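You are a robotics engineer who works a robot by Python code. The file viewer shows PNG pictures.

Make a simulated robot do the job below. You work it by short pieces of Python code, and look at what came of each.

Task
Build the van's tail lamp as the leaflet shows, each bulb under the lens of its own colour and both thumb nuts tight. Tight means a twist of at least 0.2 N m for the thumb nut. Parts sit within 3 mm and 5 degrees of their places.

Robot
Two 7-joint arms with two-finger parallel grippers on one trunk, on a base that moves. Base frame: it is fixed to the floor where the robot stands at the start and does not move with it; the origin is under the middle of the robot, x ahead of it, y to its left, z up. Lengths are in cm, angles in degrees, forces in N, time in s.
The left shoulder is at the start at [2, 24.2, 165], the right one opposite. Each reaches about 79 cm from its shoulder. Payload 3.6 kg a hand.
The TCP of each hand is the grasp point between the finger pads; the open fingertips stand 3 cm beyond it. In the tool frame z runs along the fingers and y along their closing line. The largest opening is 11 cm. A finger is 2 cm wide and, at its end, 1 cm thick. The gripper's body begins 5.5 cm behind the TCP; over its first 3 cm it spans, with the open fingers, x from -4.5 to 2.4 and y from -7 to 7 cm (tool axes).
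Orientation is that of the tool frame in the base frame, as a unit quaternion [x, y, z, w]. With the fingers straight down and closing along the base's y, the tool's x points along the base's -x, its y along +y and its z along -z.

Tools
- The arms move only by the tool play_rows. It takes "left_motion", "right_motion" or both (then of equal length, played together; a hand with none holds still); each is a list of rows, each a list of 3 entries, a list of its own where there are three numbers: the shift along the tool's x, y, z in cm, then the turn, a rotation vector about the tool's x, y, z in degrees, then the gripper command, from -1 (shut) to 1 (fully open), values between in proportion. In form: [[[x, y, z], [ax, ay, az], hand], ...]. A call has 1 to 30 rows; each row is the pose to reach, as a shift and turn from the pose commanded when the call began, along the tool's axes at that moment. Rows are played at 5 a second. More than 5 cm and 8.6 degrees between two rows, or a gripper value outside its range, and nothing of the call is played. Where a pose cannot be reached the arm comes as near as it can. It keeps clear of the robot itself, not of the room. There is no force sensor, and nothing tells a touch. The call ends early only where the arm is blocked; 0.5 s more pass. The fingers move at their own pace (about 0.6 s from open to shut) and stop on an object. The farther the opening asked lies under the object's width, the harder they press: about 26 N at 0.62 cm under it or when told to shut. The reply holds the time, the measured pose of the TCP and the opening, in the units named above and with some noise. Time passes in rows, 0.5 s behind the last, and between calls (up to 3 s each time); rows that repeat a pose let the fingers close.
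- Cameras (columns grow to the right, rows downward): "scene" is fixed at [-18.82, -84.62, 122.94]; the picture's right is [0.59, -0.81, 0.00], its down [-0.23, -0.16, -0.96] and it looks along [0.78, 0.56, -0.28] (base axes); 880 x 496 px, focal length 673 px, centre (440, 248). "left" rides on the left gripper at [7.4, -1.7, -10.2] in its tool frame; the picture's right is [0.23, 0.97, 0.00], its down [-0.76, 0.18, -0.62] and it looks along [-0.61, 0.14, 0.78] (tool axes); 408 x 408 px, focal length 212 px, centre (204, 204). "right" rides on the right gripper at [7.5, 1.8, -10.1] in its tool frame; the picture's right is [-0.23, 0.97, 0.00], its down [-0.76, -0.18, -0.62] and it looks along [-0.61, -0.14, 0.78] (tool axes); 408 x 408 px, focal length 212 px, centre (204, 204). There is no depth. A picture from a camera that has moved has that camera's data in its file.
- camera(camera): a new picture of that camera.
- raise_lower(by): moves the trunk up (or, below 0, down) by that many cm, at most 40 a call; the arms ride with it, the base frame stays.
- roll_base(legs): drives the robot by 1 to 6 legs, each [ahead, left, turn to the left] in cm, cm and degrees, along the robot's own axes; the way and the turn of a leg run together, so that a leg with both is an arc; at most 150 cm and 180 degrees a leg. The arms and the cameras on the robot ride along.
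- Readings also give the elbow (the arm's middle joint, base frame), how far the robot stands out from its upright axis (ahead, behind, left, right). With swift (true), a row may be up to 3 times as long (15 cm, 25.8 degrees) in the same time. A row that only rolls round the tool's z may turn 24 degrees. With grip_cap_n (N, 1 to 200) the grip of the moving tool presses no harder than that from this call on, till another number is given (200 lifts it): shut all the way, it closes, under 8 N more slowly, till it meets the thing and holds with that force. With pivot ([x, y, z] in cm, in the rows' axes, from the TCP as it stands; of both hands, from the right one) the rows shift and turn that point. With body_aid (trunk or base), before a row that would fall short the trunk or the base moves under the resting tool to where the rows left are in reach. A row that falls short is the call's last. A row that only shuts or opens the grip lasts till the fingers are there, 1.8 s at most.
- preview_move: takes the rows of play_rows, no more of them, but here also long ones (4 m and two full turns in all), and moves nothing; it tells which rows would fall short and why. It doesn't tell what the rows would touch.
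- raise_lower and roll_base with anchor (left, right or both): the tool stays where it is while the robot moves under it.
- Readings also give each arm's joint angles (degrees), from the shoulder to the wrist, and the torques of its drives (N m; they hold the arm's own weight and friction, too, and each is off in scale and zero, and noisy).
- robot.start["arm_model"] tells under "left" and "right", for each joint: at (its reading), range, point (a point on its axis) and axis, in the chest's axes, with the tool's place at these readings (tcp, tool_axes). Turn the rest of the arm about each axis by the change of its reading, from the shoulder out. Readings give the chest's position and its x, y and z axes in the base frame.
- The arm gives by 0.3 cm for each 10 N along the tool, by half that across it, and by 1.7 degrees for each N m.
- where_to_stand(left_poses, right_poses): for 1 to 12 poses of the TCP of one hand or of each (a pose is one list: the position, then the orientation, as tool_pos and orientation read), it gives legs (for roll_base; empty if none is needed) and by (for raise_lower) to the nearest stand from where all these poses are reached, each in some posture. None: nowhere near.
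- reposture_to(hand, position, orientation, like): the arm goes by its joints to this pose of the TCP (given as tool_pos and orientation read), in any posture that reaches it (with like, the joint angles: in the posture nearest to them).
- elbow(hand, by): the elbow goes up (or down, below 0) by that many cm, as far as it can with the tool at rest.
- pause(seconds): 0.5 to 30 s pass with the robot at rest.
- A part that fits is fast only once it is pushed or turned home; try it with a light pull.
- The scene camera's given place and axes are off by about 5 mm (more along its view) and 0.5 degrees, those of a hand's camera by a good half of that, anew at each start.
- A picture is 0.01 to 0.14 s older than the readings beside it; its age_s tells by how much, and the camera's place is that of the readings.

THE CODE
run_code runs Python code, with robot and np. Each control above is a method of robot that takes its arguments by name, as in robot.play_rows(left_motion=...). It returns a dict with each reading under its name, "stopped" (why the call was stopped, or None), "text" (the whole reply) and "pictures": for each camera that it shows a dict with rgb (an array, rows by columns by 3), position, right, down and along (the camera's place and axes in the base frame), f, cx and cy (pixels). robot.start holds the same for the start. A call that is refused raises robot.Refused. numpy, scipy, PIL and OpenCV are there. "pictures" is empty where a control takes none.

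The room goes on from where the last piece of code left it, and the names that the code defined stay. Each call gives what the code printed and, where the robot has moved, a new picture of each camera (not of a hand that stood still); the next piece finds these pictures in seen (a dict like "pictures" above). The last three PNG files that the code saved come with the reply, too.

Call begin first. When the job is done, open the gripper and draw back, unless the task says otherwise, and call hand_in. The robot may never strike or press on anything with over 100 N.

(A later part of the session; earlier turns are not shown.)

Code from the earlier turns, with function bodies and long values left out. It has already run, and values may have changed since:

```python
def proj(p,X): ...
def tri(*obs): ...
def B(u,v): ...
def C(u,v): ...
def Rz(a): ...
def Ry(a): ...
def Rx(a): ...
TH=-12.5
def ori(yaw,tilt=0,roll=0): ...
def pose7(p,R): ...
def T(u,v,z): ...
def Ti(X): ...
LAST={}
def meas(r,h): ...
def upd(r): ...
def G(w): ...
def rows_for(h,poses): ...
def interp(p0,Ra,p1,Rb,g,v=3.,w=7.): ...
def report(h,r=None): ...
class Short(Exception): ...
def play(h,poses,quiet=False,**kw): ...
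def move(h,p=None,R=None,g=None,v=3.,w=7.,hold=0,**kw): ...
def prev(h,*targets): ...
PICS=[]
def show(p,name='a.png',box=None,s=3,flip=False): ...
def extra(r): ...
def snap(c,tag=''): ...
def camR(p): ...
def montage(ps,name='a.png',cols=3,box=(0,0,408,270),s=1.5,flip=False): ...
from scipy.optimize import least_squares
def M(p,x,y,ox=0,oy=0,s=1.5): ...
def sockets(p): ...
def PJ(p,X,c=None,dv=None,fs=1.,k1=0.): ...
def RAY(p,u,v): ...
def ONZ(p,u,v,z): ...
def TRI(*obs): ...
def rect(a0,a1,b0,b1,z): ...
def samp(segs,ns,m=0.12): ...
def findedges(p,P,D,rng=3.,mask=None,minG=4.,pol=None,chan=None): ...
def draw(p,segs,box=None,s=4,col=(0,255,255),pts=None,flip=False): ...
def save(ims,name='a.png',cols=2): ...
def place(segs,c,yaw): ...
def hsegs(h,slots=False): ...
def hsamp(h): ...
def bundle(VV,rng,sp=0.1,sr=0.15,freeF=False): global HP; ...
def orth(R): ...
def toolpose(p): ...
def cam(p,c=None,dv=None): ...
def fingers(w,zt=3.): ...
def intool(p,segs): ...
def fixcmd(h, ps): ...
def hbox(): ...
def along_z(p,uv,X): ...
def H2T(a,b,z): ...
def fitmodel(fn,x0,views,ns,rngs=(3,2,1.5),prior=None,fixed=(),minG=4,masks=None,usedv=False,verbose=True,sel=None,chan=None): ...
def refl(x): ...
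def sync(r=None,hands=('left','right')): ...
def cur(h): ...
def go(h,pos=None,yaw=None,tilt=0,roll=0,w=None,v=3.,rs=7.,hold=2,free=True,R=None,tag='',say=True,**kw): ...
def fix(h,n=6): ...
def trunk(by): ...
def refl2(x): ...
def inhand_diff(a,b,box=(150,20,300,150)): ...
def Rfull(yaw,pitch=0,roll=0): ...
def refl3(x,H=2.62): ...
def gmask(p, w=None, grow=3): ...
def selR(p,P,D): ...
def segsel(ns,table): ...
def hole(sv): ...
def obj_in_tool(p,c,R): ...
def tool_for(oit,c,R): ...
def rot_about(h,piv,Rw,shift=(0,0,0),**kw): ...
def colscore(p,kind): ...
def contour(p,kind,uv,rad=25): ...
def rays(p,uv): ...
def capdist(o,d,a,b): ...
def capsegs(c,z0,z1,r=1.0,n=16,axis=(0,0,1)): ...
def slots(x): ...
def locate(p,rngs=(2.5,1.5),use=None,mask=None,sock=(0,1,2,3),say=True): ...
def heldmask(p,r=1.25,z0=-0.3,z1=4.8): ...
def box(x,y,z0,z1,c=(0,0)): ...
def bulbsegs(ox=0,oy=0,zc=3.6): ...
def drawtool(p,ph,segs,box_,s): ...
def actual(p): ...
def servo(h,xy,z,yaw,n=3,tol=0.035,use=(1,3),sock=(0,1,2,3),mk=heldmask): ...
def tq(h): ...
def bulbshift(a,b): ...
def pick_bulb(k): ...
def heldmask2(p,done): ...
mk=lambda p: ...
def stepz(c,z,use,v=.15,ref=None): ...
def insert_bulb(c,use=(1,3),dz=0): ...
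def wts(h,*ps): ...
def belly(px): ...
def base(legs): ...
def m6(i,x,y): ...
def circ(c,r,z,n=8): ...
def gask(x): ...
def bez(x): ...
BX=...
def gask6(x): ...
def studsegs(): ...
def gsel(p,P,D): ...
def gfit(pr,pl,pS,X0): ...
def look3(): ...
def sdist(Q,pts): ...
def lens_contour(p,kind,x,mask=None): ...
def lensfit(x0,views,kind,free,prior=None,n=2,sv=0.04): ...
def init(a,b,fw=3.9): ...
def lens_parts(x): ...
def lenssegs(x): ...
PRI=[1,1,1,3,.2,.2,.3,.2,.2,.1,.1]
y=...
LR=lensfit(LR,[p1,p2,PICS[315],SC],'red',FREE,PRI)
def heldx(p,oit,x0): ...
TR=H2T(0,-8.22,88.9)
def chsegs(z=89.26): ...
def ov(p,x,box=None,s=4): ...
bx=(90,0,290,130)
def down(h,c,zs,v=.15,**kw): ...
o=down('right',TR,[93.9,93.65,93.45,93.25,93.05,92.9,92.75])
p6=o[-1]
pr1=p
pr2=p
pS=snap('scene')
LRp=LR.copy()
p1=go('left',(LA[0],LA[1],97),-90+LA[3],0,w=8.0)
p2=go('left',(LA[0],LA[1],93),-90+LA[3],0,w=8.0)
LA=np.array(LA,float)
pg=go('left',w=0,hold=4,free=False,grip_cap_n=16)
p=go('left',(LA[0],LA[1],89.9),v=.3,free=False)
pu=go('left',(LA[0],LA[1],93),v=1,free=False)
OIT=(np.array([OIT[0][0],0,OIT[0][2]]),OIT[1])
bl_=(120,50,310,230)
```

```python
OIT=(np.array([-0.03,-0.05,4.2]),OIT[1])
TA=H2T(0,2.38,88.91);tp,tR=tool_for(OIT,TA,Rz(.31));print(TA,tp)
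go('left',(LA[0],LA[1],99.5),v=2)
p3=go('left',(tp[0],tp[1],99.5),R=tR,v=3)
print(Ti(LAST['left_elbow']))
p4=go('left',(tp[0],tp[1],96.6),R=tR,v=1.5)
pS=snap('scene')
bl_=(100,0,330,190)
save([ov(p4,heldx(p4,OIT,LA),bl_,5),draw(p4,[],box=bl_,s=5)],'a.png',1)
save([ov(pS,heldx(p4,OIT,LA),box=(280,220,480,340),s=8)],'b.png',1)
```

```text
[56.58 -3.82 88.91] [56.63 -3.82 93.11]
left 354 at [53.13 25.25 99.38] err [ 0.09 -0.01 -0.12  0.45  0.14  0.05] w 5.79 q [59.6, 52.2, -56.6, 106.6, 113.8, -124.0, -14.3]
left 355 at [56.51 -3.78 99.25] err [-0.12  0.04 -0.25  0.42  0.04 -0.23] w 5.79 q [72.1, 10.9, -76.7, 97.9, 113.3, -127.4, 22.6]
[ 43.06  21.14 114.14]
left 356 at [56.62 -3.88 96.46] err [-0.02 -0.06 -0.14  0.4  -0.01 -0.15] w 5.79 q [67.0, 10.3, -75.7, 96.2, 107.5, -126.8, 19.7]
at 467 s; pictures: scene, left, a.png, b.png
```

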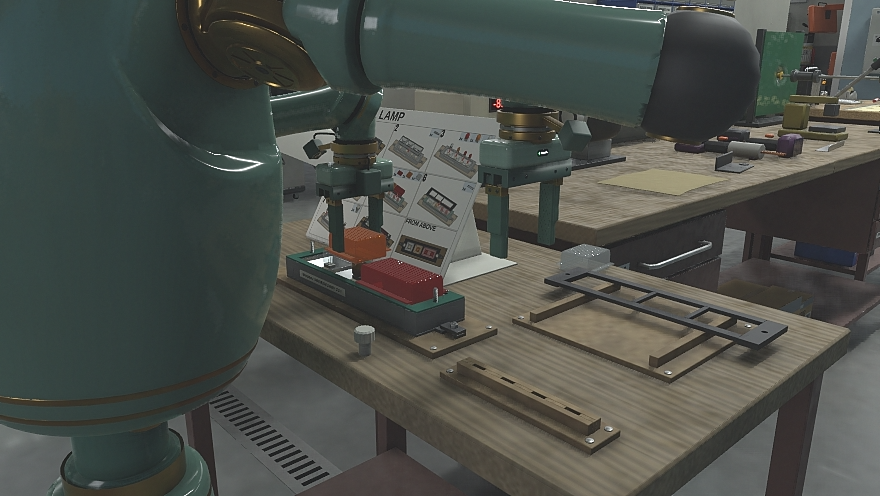

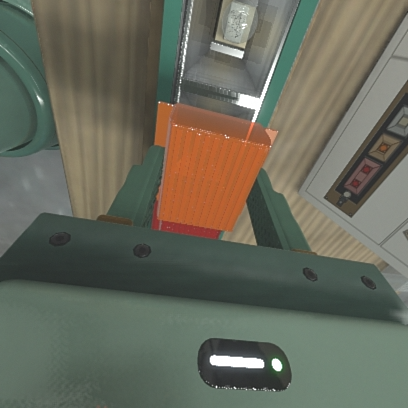

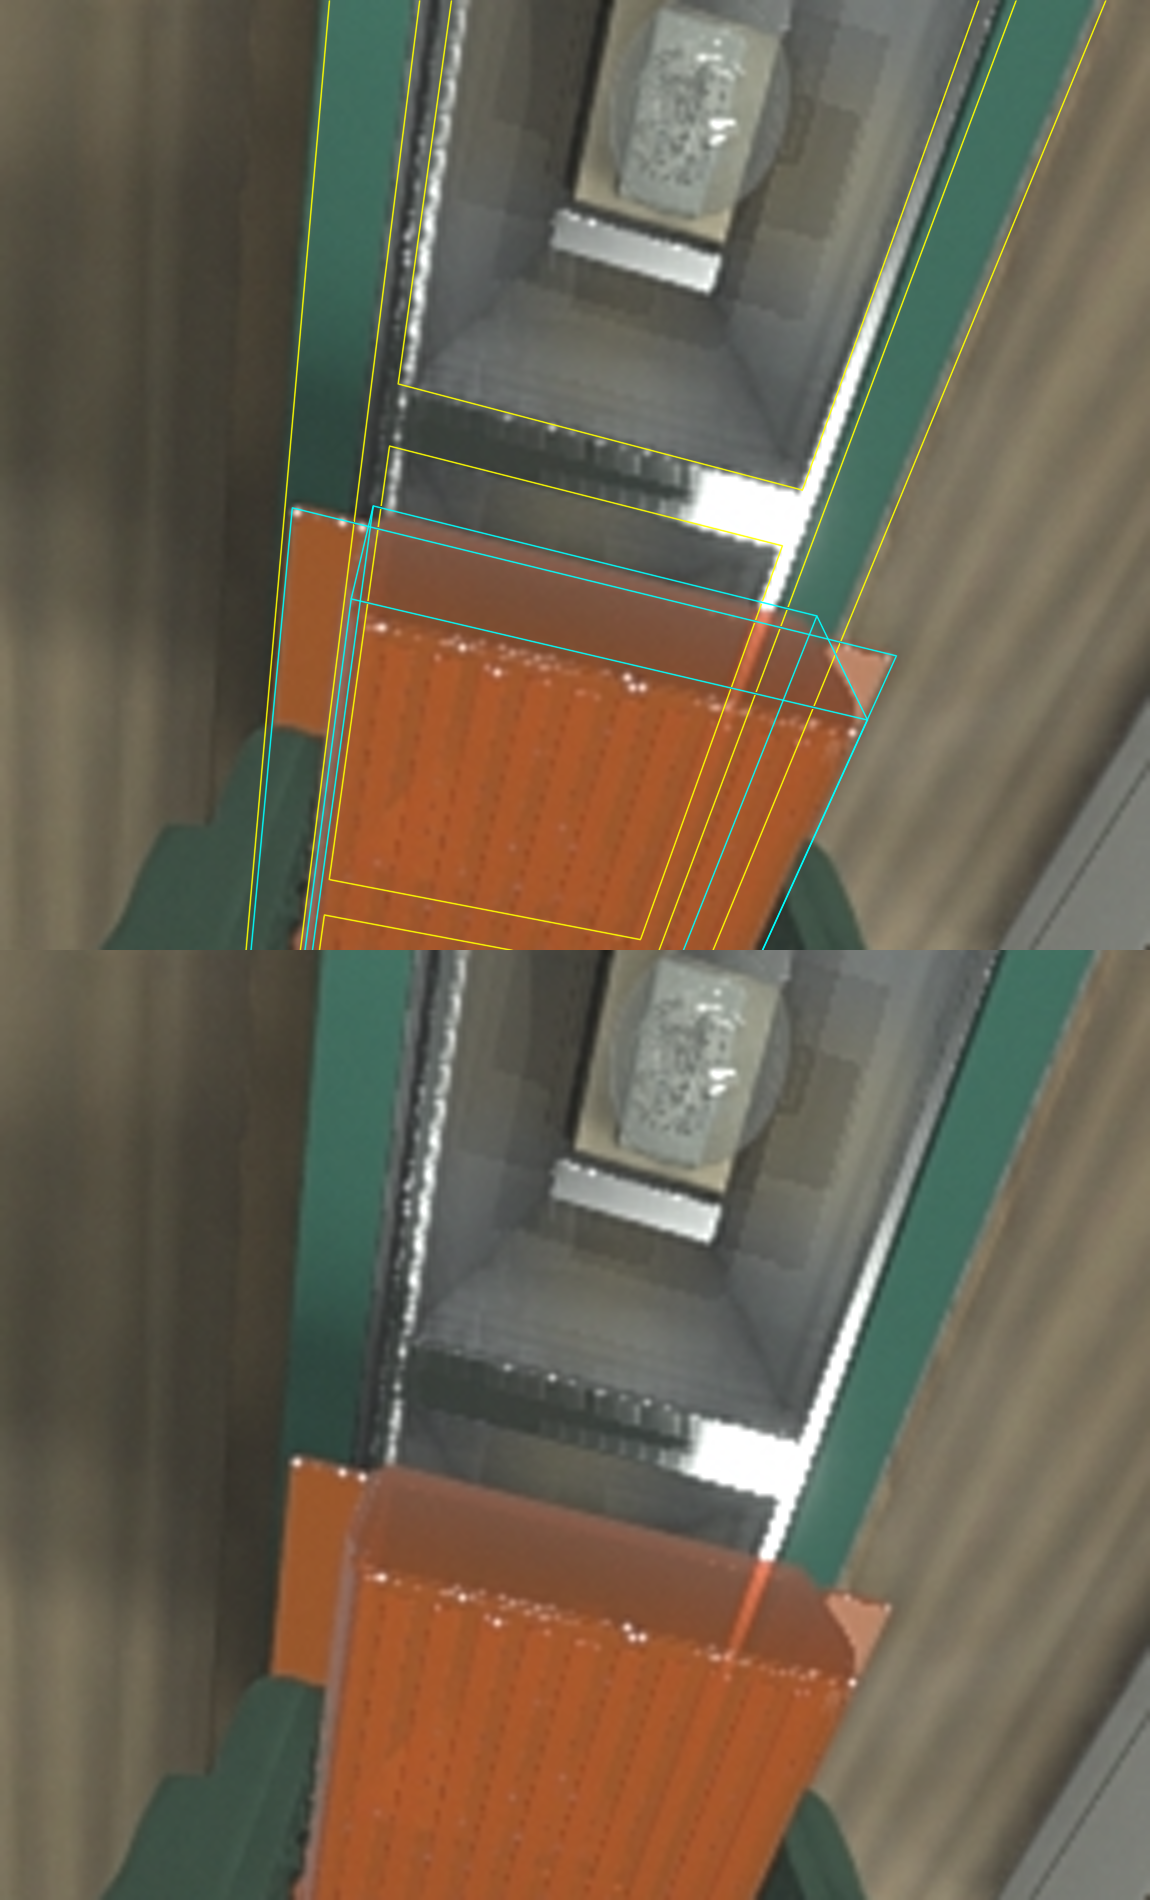

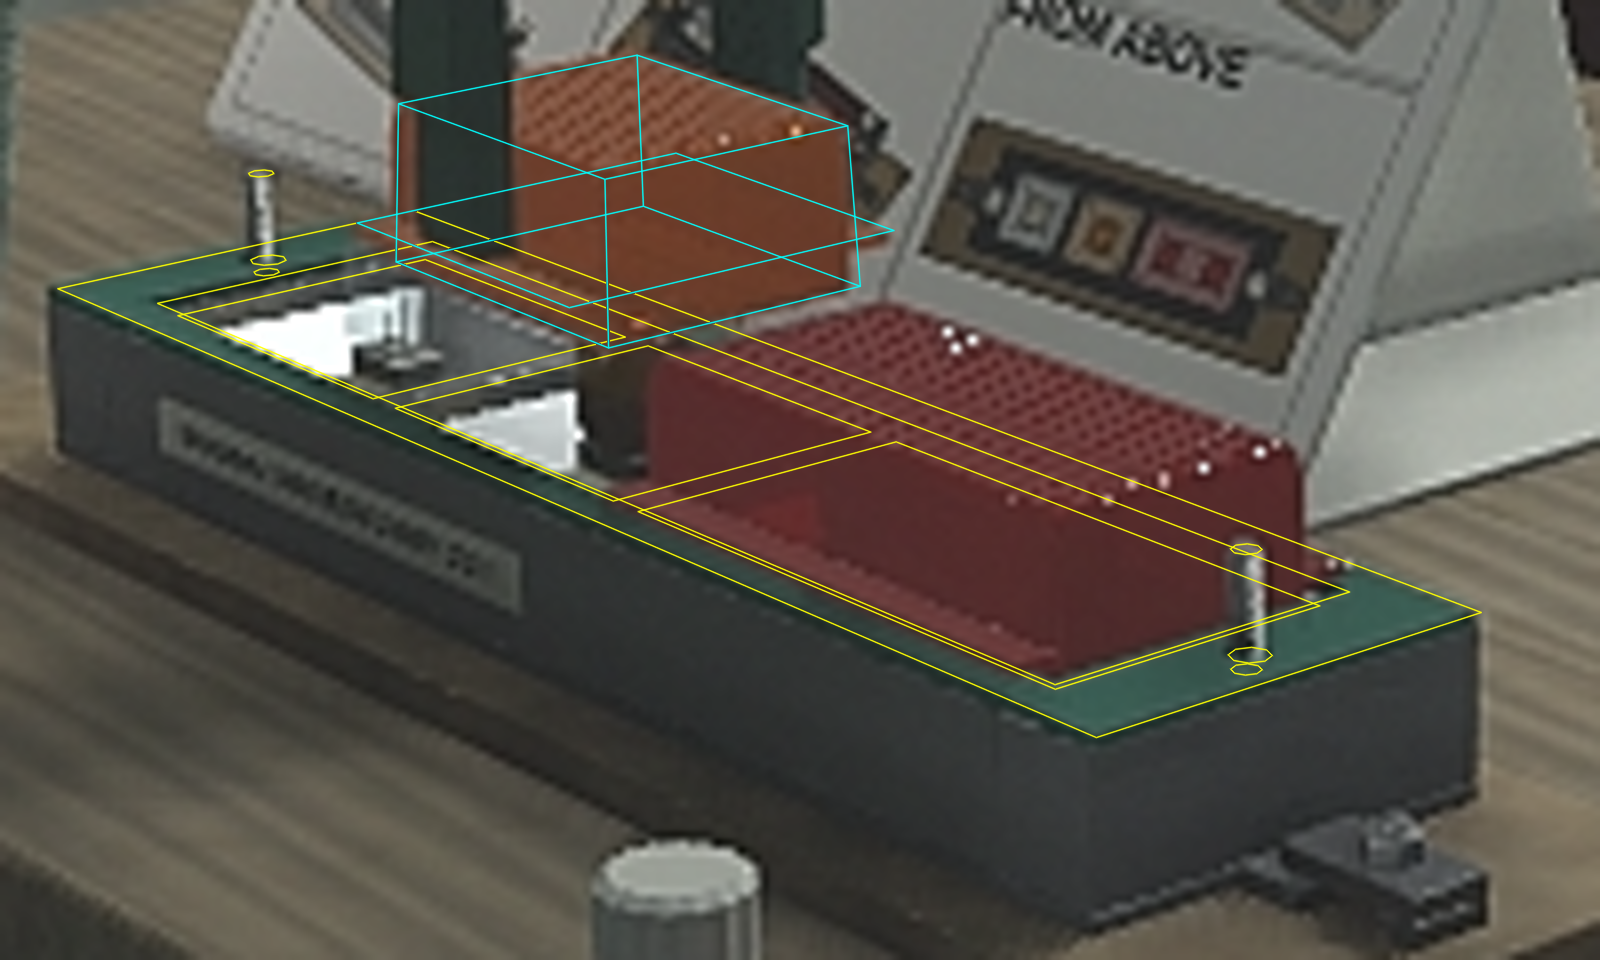

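```python
fix('left',2)
p=go('left',(tp[0],tp[1],95.2),R=tR,v=.5)
p5=go('left',(tp[0],tp[1],94.2),R=tR,v=.4);print(tq('left'))
fix('left',2)
o=down('left',tp,[93.9,93.65,93.45,93.25,93.05,92.9,92.75])
p6=o[-1];pS=snap('scene')
bl_=(130,40,310,170)
save([ov(p6,heldx(p6,OIT,LA),bl_,7),draw(p6,[],box=bl_,s=7)],'a.png',1)
save([ov(pS,heldx(p6,OIT,LA),box=(280,220,430,320),s=9),draw(pS,[],box=(280,220,430,320),s=9)],'b.png',1)
```

```text
fix left [-0.07 -0.01 -0.2   0.41  0.02 -0.19]
left 358 at [56.63 -3.77 95.29] err [-0.    0.04  0.09 -0.25 -0.01 -0.22] w 5.79 q [65.0, 10.4, -75.1, 95.5, 104.7, -125.3, 17.5]
left 359 at [56.73 -3.92 94.22] err [ 0.1  -0.1   0.02 -0.2  -0.   -0.18] w 5.79 q [63.6, 10.3, -75.2, 94.7, 102.5, -124.3, 16.0]
[12.59 -2.99  6.42  3.18  0.01 -0.15  0.  ]
fix left [ 0.05 -0.03  0.05 -0.23 -0.01 -0.2 ]
93.90 360 [56.58 -3.76 93.92] err [-0.06  0.06  0.02 -0.02 -0.12  0.03] 5.79 [12.31 -2.8   6.25  2.98 -0.06 -0.1  -0.02]
93.65 361 [56.69 -3.76 93.64] err [ 0.06  0.06 -0.01  0.06  0.02  0.04] 5.79 [12.84 -2.69  6.35  3.18  0.   -0.16 -0.06]
93.45 362 [56.65 -3.76 93.47] err [ 0.02  0.06  0.02 -0.04 -0.02 -0.  ] 5.79 [12.47 -3.38  6.45  3.08 -0.08 -0.14 -0.02]
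93.25 363 [56.64 -3.79 93.33] err [ 0.01  0.03  0.08 -0.05 -0.04  0.05] 5.79 [12.33 -2.77  6.35  2.93 -0.03 -0.19 -0.04]
93.05 364 [56.61 -3.87 93.18] err [-0.02 -0.05  0.13  0.11  0.12 -0.11] 5.79 [11.23 -3.15  5.19  2.38  0.23  0.06  0.01]
92.90 365 [56.61 -3.87 93.17] err [-0.02 -0.05  0.27  0.12  0.16 -0.1 ] 5.79 [10.64 -2.91  4.96  2.01 -0.03  0.11 -0.01]
contact
at 475 s; pictures: scene, left, a.png, b.png
```

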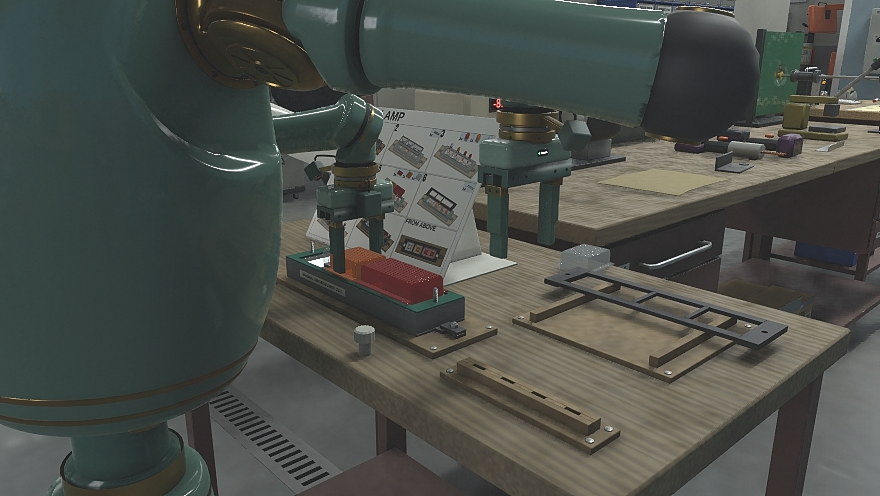

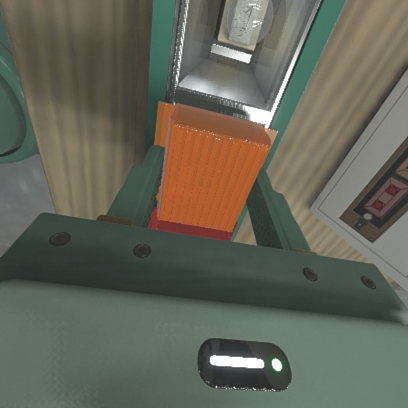

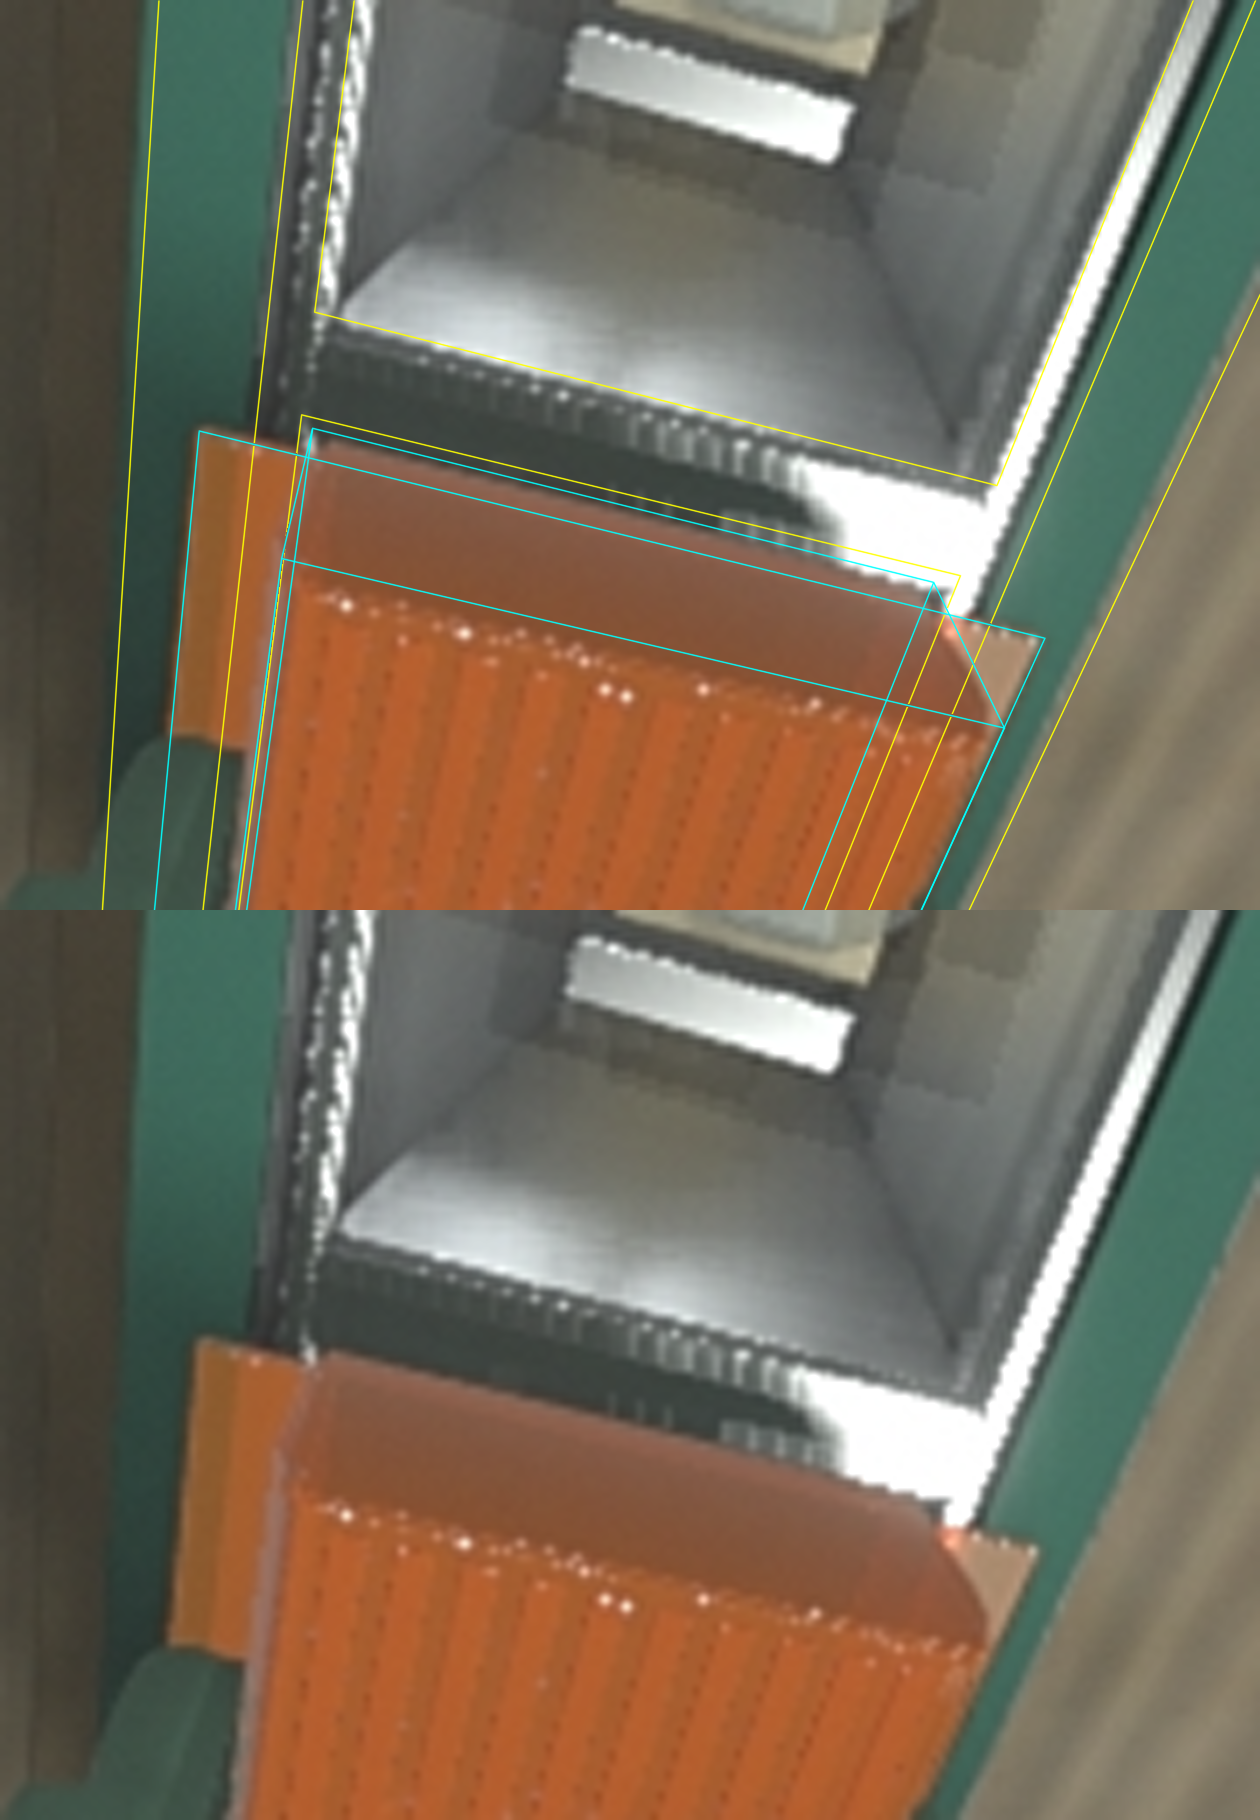

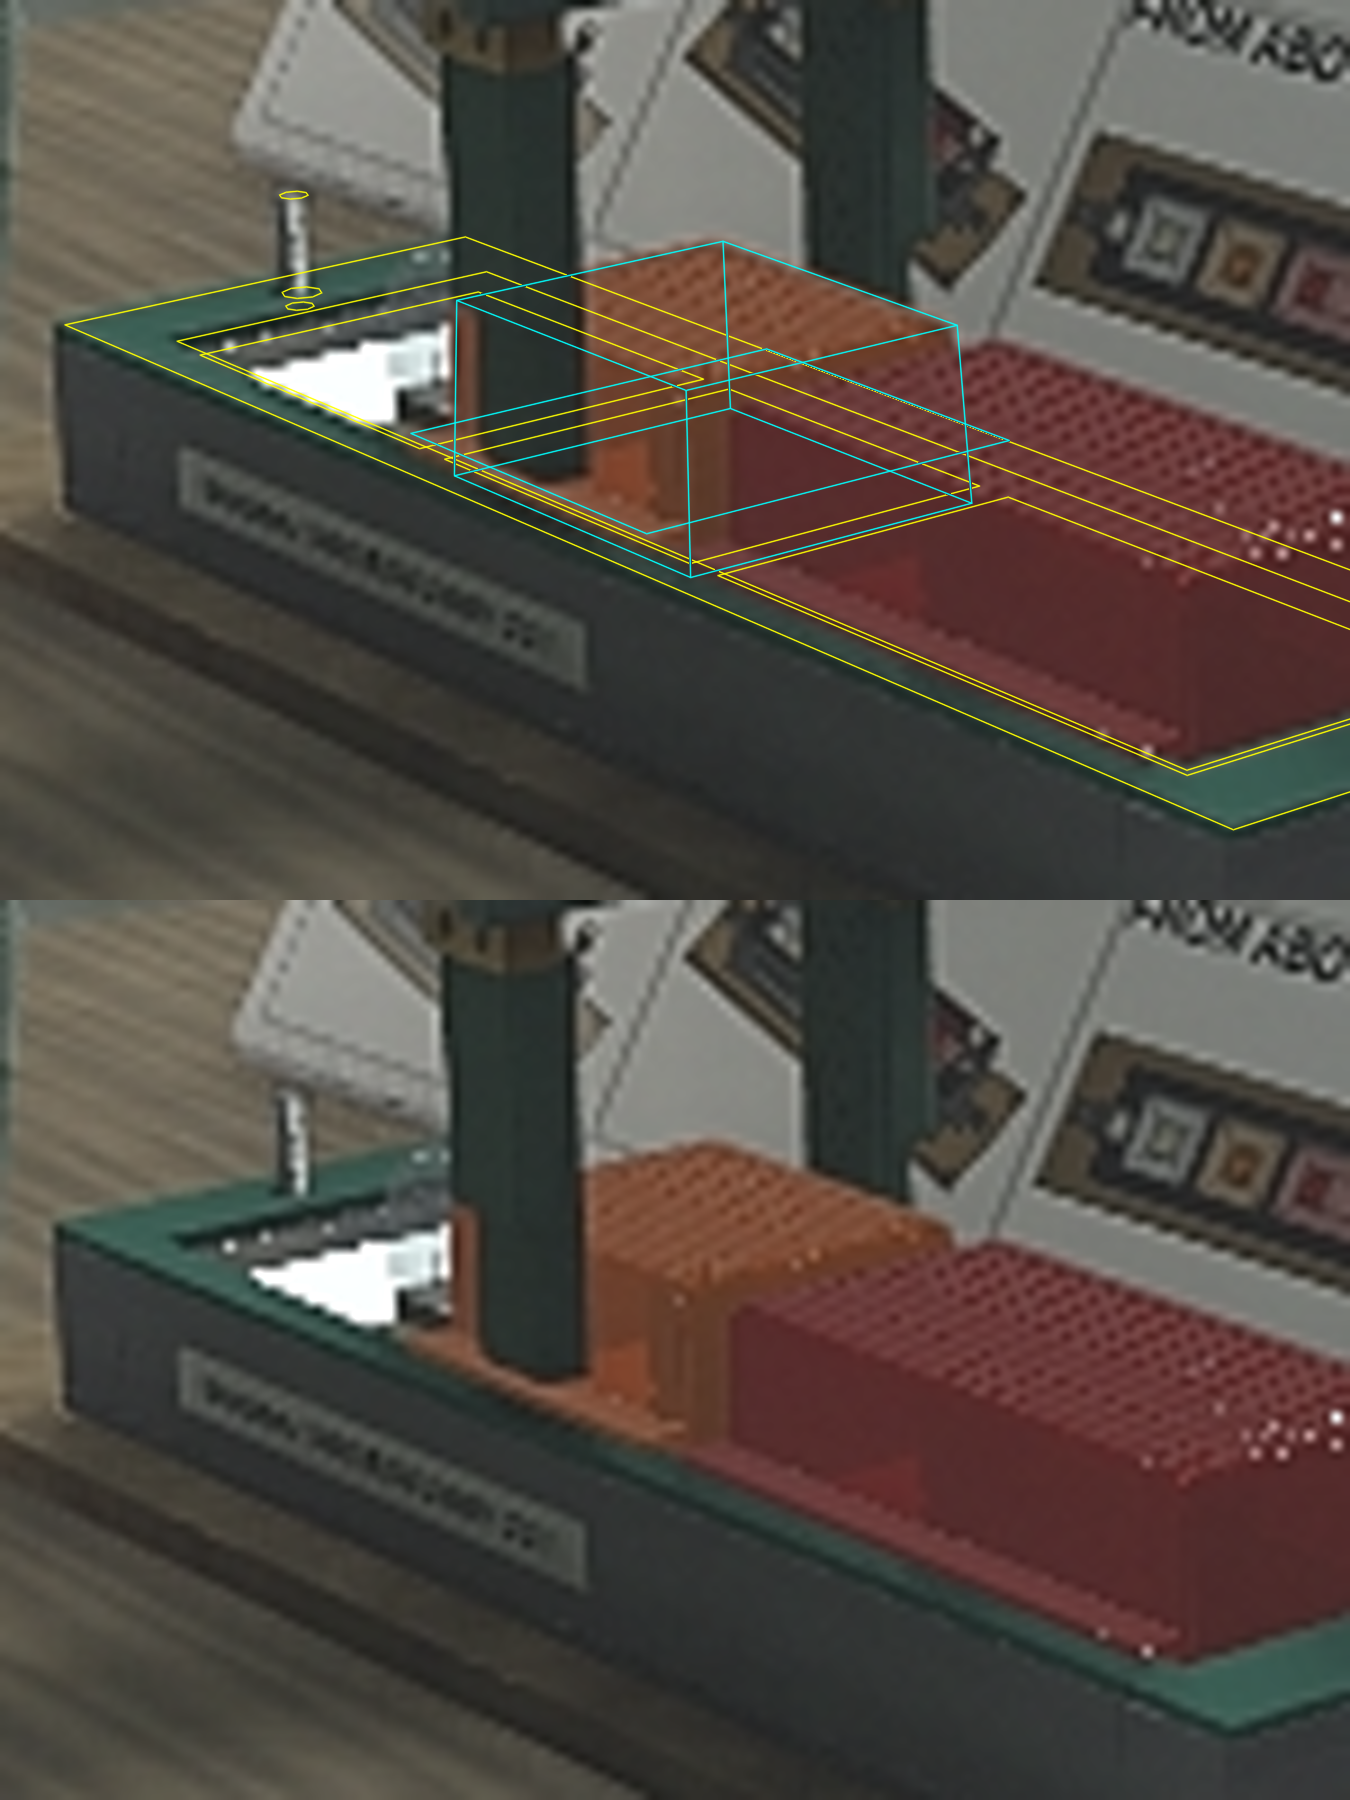

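```python
go('left',(tp[0],tp[1],93.1),v=.2,free=False)
go('left',w=7.4,hold=2,free=False)
pl1=go('left',(tp[0],tp[1],97),v=1)
pl2=go('left',(tp[0],tp[1],101),v=2)
pl3=go('left',(tp[0],tp[1]+6,103),v=2)
p=go('left',(50,22,104),v=3)
pS=snap('scene');PSL=pS
LAp=LA.copy();LAp[:4]=[TA[0],TA[1],88.92,.31]
save([draw(pl2,lenssegs(LAp)+lenssegs(LRp),s=3),draw(pl3,lenssegs(LAp)+lenssegs(LRp),s=3)],'a.png',1)
save([draw(pS,[],box=(545,230,635,290),s=10),draw(PICS[250],[],box=(160,130,260,210),s=9)],'b.png',2)
prev('right',(T(66,-34,106),ori(TH+20,-20)),(T(82,-22,103),ori(TH+10,-35)))
prev('right',(T(66,-34,106),ori(TH+20,-20)),(T(82,-22,103),ori(TH+10,-35)),(T(94,-17,90),ori(TH+0,-45)))
```

```text
left 367 at [56.63 -3.87 93.18] err [-0.01 -0.05  0.08  0.06  0.15 -0.  ] w 5.79 q [62.3, 10.2, -75.4, 93.8, 100.5, -123.1, 14.5]
left 368 at [56.66 -3.88 93.14] err [ 0.03 -0.06  0.04  0.06  0.19 -0.  ] w 7.36 q [62.3, 10.2, -75.3, 93.6, 100.4, -123.1, 14.4]
left 369 at [56.57 -3.82 97.02] err [-0.06 -0.    0.02  0.11  0.04 -0.03] w 7.36 q [67.4, 10.6, -75.2, 96.7, 108.4, -127.0, 20.1]
left 370 at [ 56.65  -3.71 100.98] err [ 0.02  0.1  -0.02  0.14  0.06 -0.07] w 7.36 q [74.0, 11.1, -75.9, 98.6, 116.3, -128.4, 23.8]
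left 371 at [ 56.68   2.18 102.83] err [ 0.05 -0.   -0.17  0.17  0.06  0.04] w 7.36 q [75.7, 20.4, -73.2, 103.4, 121.1, -130.2, 20.6]
left 372 at [ 49.93  22.04 104.01] err [-0.07  0.04  0.01  0.04  0.11 -0.01] w 7.36 q [66.2, 55.5, -59.1, 118.2, 125.2, -129.5, -1.2]
every row is in reach
every row is in reach
at 482 s; pictures: scene, left, a.png, b.png
```

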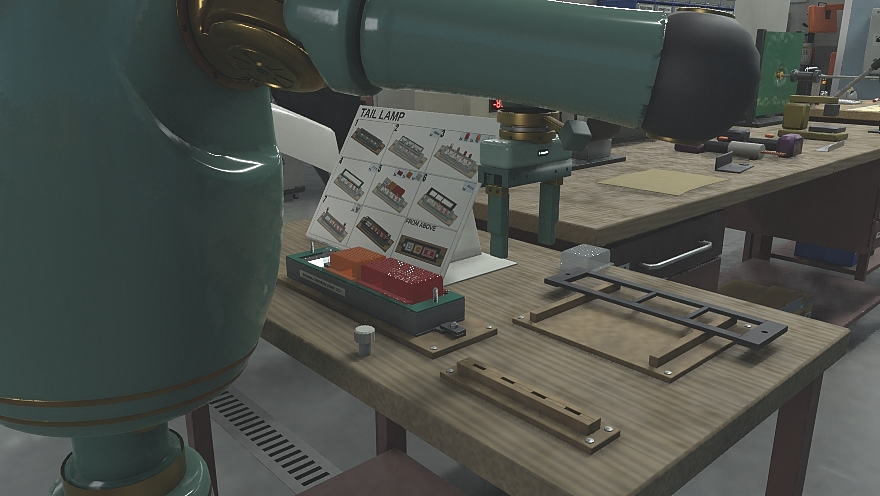

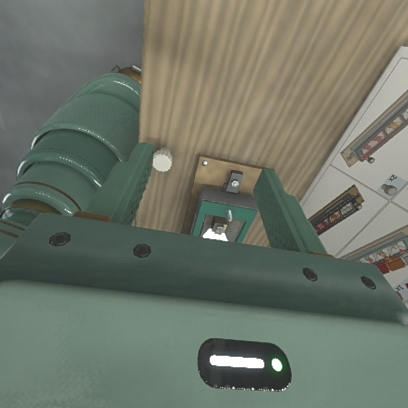

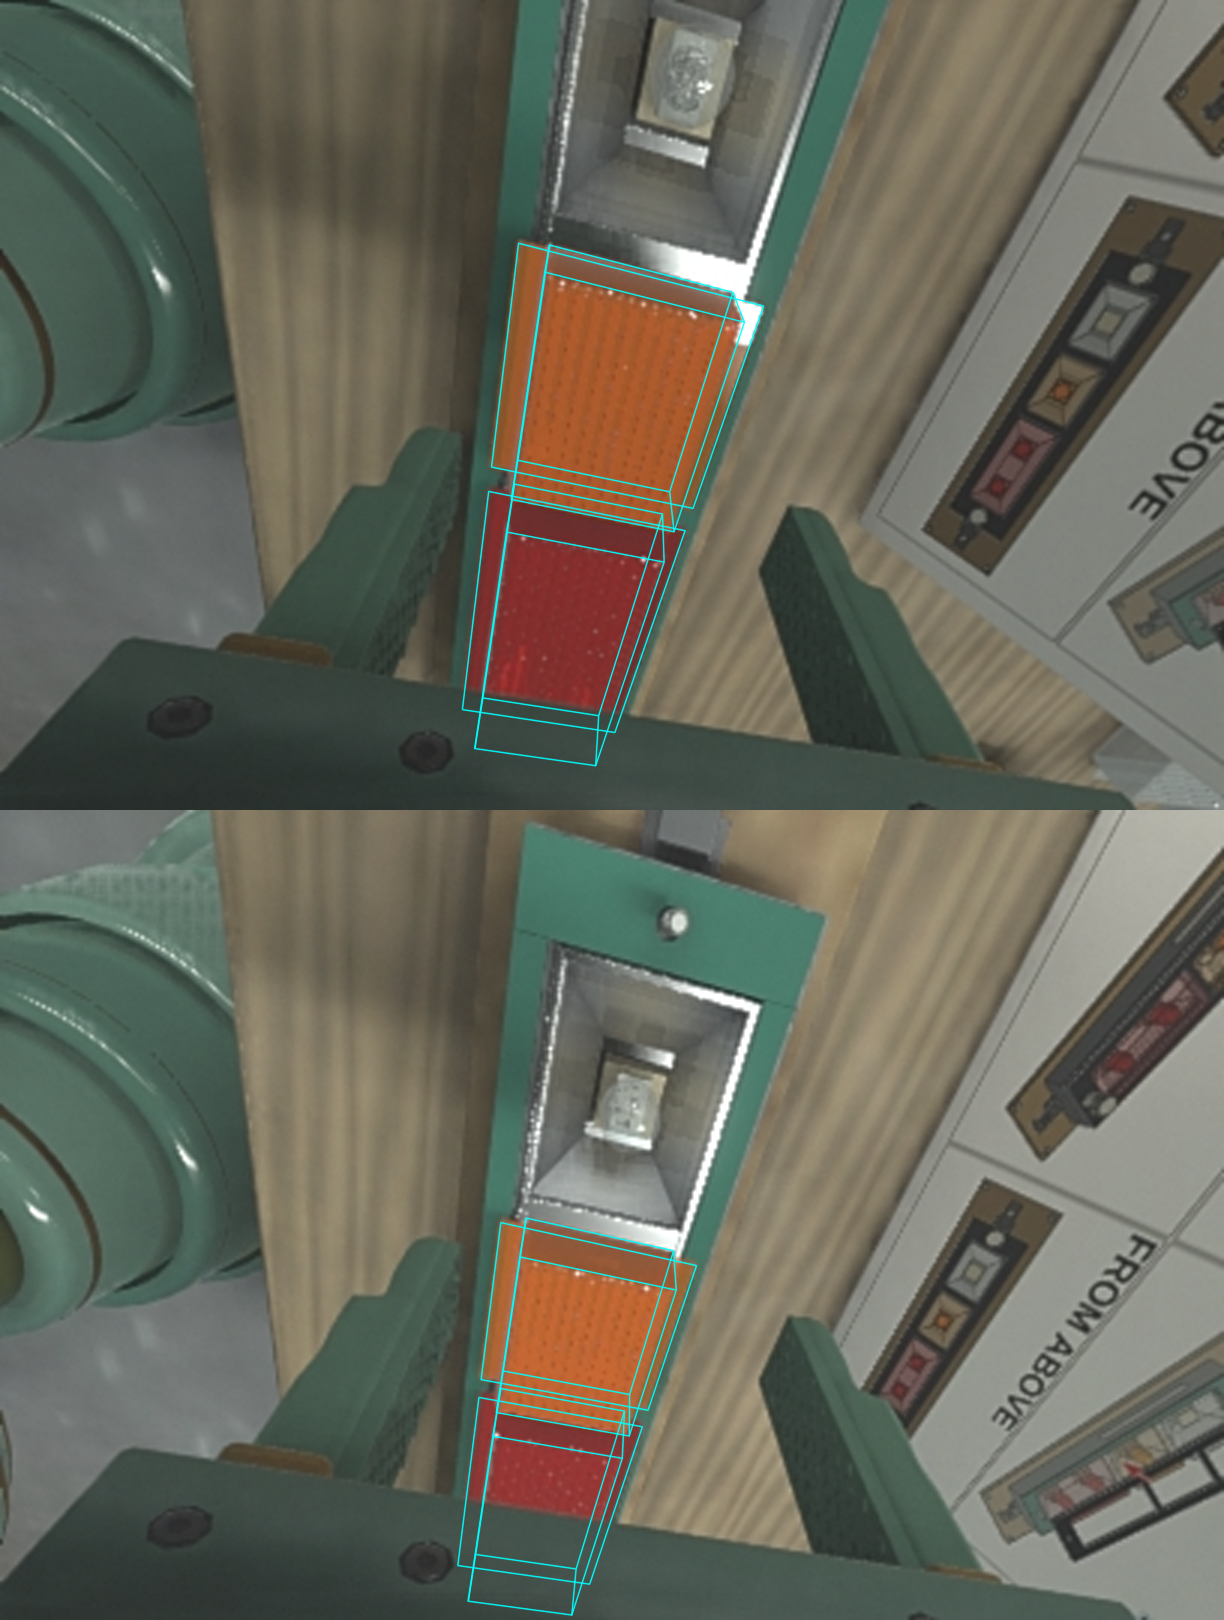

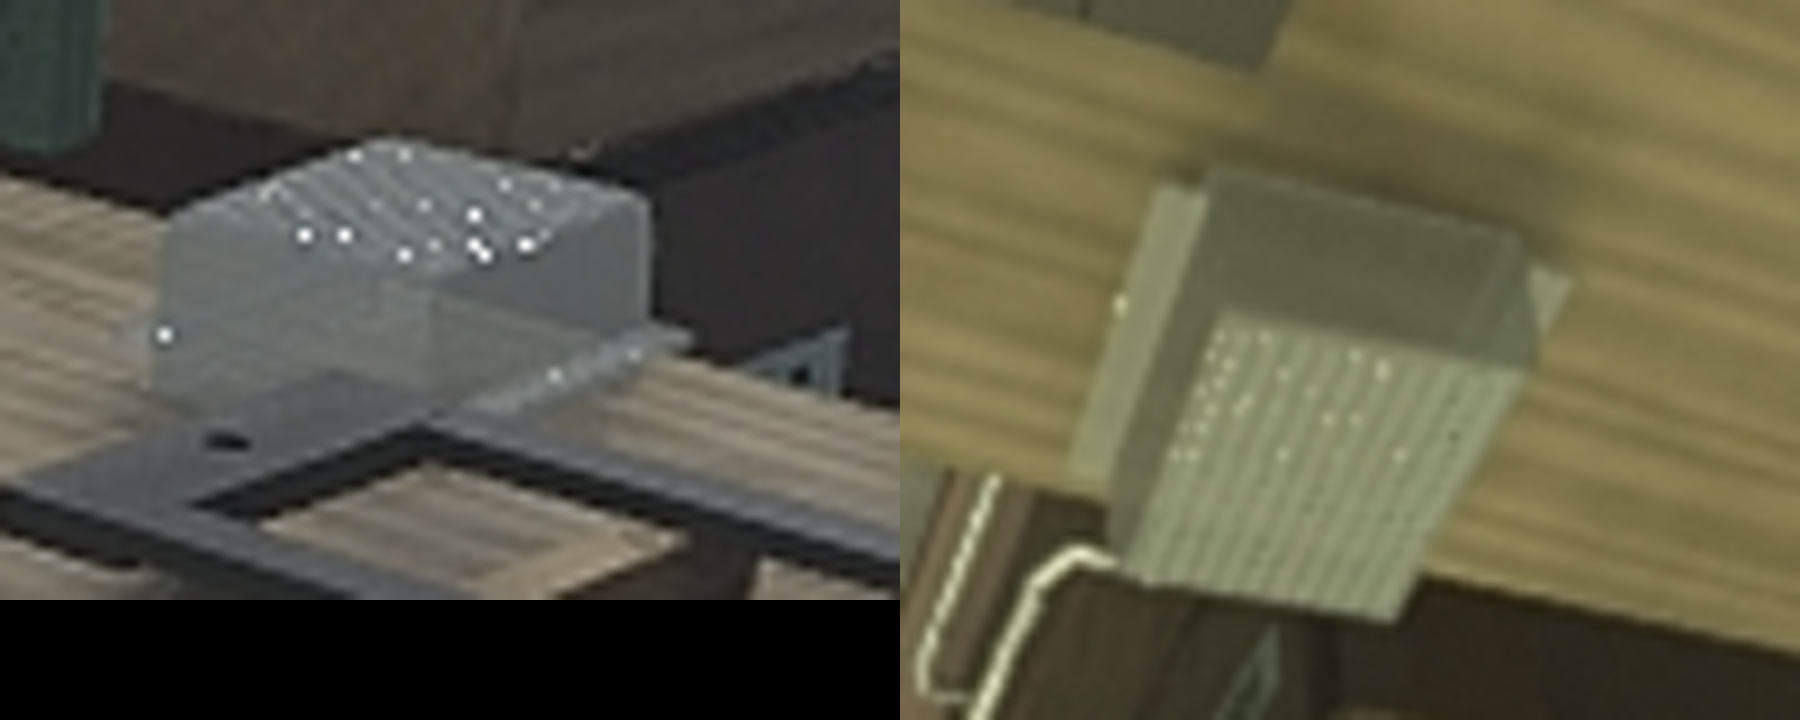

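```python
def lenspt(x,a,b,z): return np.array(x[:3])+Rz(x[3])@np.array([a,b,z])
p=PICS[250]
obs=[(p,(189.4,150.6),(-3.78,3.6,.8)),(p,(235.0,160.8),(3.78,3.6,.8)),(p,(178.9,183.1),(-3.78,-3.6,.8)),(p,(215,199.1),(2.7,-3.4,3.3)),
(PSL,(545+69,230+33.7),(-3.78,-3.6,.85)),(PSL,(545+39,230+13.7),(2.7,-3.4,3.3))]
def f(y): return np.concatenate([PJ(q,lenspt([y[0],y[1],85.06,y[2]],*l))-np.array(px) for q,px,l in obs])
s=least_squares(f,[95,-17,90]);print(s.x,s.fun)
LC=LA.copy();LC[:4]=[s.x[0],s.x[1],85.06,s.x[2]]
save([draw(PSL,lenssegs(LC),box=(545,230,635,290),s=10),draw(PICS[250],lenssegs(LC),box=(160,130,260,210),s=9)],'b.png',2)
print('leaflet foot', [ONZ(PSL,q,85.2) for q in((516,263.5),(441,285),(484,252),(481,256))])
y=LC[3]-90
for t in(-45,-35,-25,-15,0):
    print(t);prev('right',(T(66,-34,106),ori(TH+20,-20)),(T(82,-22,103),ori(TH+10,-35)),(T(LC[0]-3*np.sin(np.radians(-t)),LC[1],89.5),ori(TH+y,t)))
```

```text
[ 95.72 -18.26  94.22] [-0.22  0.19  0.67  0.06 -0.19 -0.23  0.33 -0.1   0.72 -0.04 -0.09  0.12]
Traceback (most recent call last):
  File "code93", line 9, in <module>
    print('leaflet foot', [ONZ(PSL,q,85.2) for q in((516,263.5),(441,285),(484,252),(481,256))])
                           ~~~^^^^^^^^^^^^
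TypeError: ONZ() missing 1 required positional argument: 'z'
at 482 s; pictures: b.png
```

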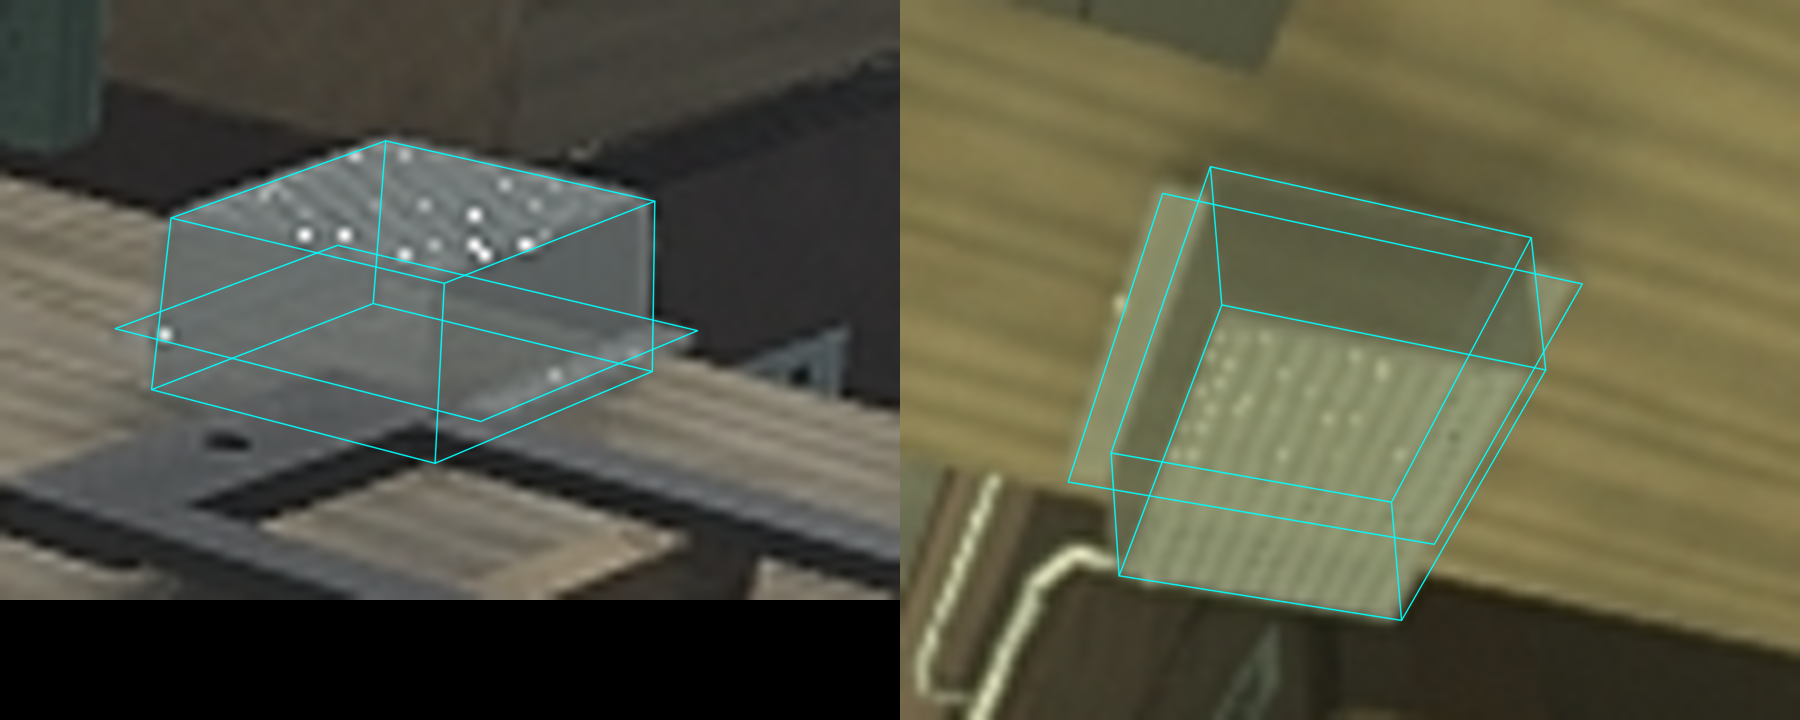

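```python
print('leaflet foot', [ONZ(PSL,*q,85.2) for q in((516,263.5),(441,285),(484,252),(481,256))])
y=LC[3]-90
for t in(-45,-35,-25,-15):
    print(t);prev('right',(T(66,-34,106),ori(TH+20,-20)),(T(82,-22,103),ori(TH+10,-35)),(T(LC[0]-3*np.sin(np.radians(-t)),LC[1],89.5),ori(TH+y,t)))
print(LAST['chest axes'],LAST['trunk travel left (down, up)'],{k:LAST[k] for k in LAST if 'stands' in k})
```

```text
leaflet foot [array([88.05, -8.45, 85.2 ]), array([69.94, -8.15, 85.2 ]), array([88.88,  0.61, 85.2 ]), array([86.57, -0.88, 85.2 ])]
-45
every row is in reach
-35
right hand would fall short: row 3 (row 3: the arm is stretched; short by 0.6 cm and 0.0 degrees; the last pose is in reach with the trunk moved by -10.0 cm; with body_aid the robot looks for a place from which the rows are in reach)
-25
right hand would fall short: row 3 (row 3: the arm is stretched; short by 3.1 cm and 2.0 degrees; the last pose is in reach with the trunk moved by -15.0 cm; with body_aid the robot looks for a place from which the rows are in reach)
-15
right hand would fall short: row 3 (row 3: the arm is stretched; short by 5.4 cm and 7.0 degrees; the last pose is in reach with the trunk moved by -25.0 cm; with body_aid the robot looks for a place from which the rows are in reach)
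[[0.9947, 0.044, -0.0925], [-0.0441, 0.999, 0.0003], [0.0925, 0.0038, 0.9957]] [-37.1, 39.2] {'stands out': [47.1, 31.3, 55.8, 60.7]}
at 482 s; pictures: scene
```

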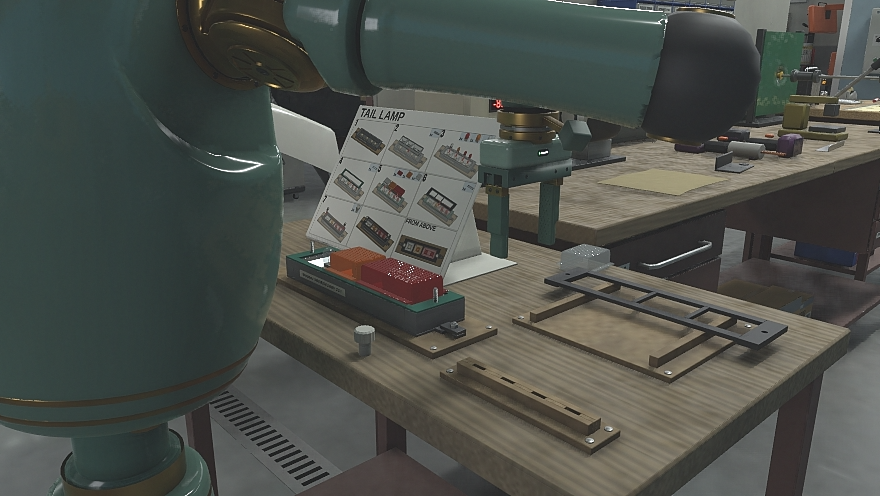

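```python
base([[0,0,10]])
for t in(-35,-30,-25,-20):
    print(t);prev('right',(T(66,-34,106),ori(TH+20,-20)),(T(82,-22,103),ori(TH+10,-25)),(T(LC[0]-2*np.sin(np.radians(-t)),LC[1],96),ori(TH+y,t)),(T(LC[0]-2*np.sin(np.radians(-t)),LC[1],89.2),ori(TH+y,t)))
```

```text
[] None base [ 17.12 -13.98   0.  ] 25.1 chest [ 20.01 -12.62 125.6 ]
left [ 42.89  27.28 104.05] [66.3, 55.5, -59.1, 118.2, 125.1, -129.5, -1.2] [ 17.71  39.57 117.32]
right [ 61.39 -28.69 102.86] [61.2, 74.9, -60.3, 131.8, 118.9, -114.0, 17.0] [ 53.1  -56.14 120.87]
-35
every row is in reach
-30
every row is in reach
-25
every row is in reach
-20
right hand would fall short: row 4 (row 4: the arm is stretched; short by 3.2 cm and 0.0 degrees; the last pose is in reach with the trunk moved by -15.0 cm; with body_aid the robot looks for a place from which the rows are in reach)
at 483 s; pictures: scene, right, left
```

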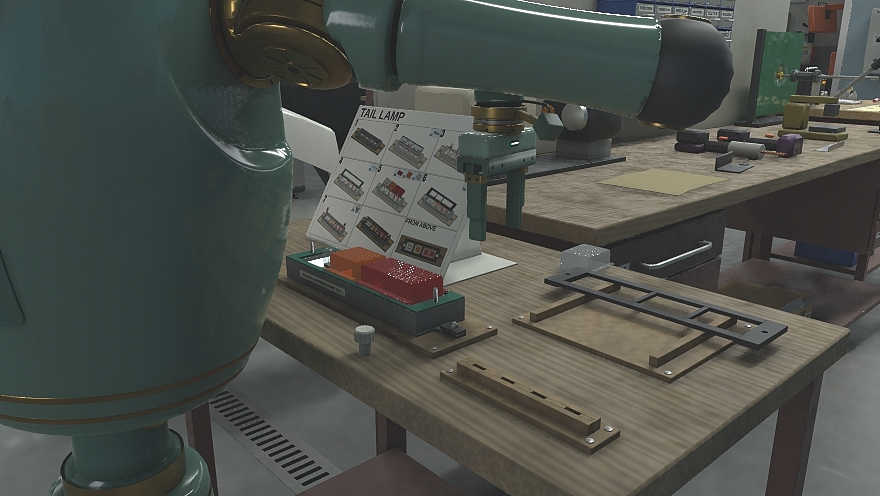

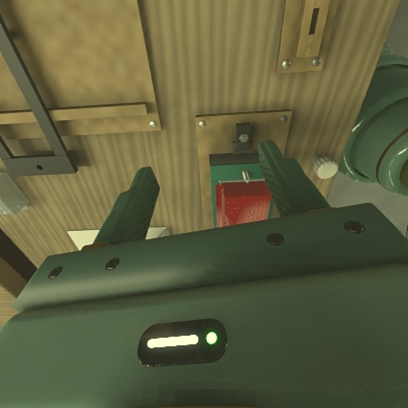

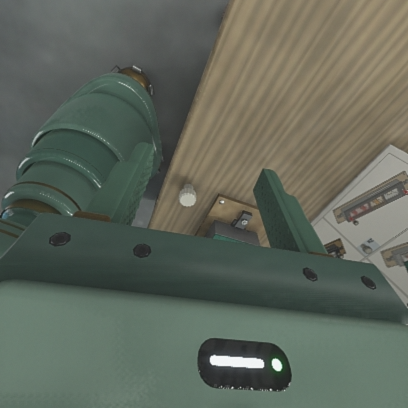

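```python
t=-30
prev('right',(T(68,-32,104),ori(TH+20,-20)),(T(84,-22,101),ori(TH+5,-30)),(T(94.7,LC[1],89.2),ori(TH+y,t)),(T(92,-20,98),ori(TH+y,t)),(T(66,-30,100),ori(TH+y,t)),(T(58,-22,100),ori(TH+90,t)),(T(56.5,3.4,99),ori(TH+90,t)),(T(56.5,3.4,93),ori(TH+90,t)))
go('right',(68,-32,103),20,-20,w=8)
p1=go('right',(84,-22,101),5,-30)
print(Ti(LAST['right_elbow']))
p2=go('right',(91.5,-18.8,96),y,-30,v=2)
print(Ti(LAST['right_elbow']))
bz=bez(BX)
save([draw(p1,lenssegs(LC)+bz,s=3),draw(p2,lenssegs(LC)+bz,s=3)],'a.png',1)
```

```text
every row is in reach
right 374 at [ 67.91 -31.87 103.04] err [-0.09  0.13  0.04  0.01  0.01 -0.06] w 7.96 q [54.4, 86.5, -58.0, 131.3, 91.6, -85.7, 77.5]
right 375 at [ 83.85 -21.99 101.01] err [-0.15  0.01  0.01 -0.03  0.31 -0.11] w 7.96 q [63.0, 52.4, -59.5, 95.7, 75.1, -95.2, 87.1]
[ 58.75 -46.96 115.73]
right 376 at [ 91.45 -18.73  95.92] err [-0.05  0.07 -0.08 -0.15  0.24  0.27] w 7.96 q [65.5, 36.9, -59.9, 65.5, 66.0, -81.2, 70.1]
[ 60.42 -38.99 114.04]
at 490 s; pictures: scene, right, a.png
```

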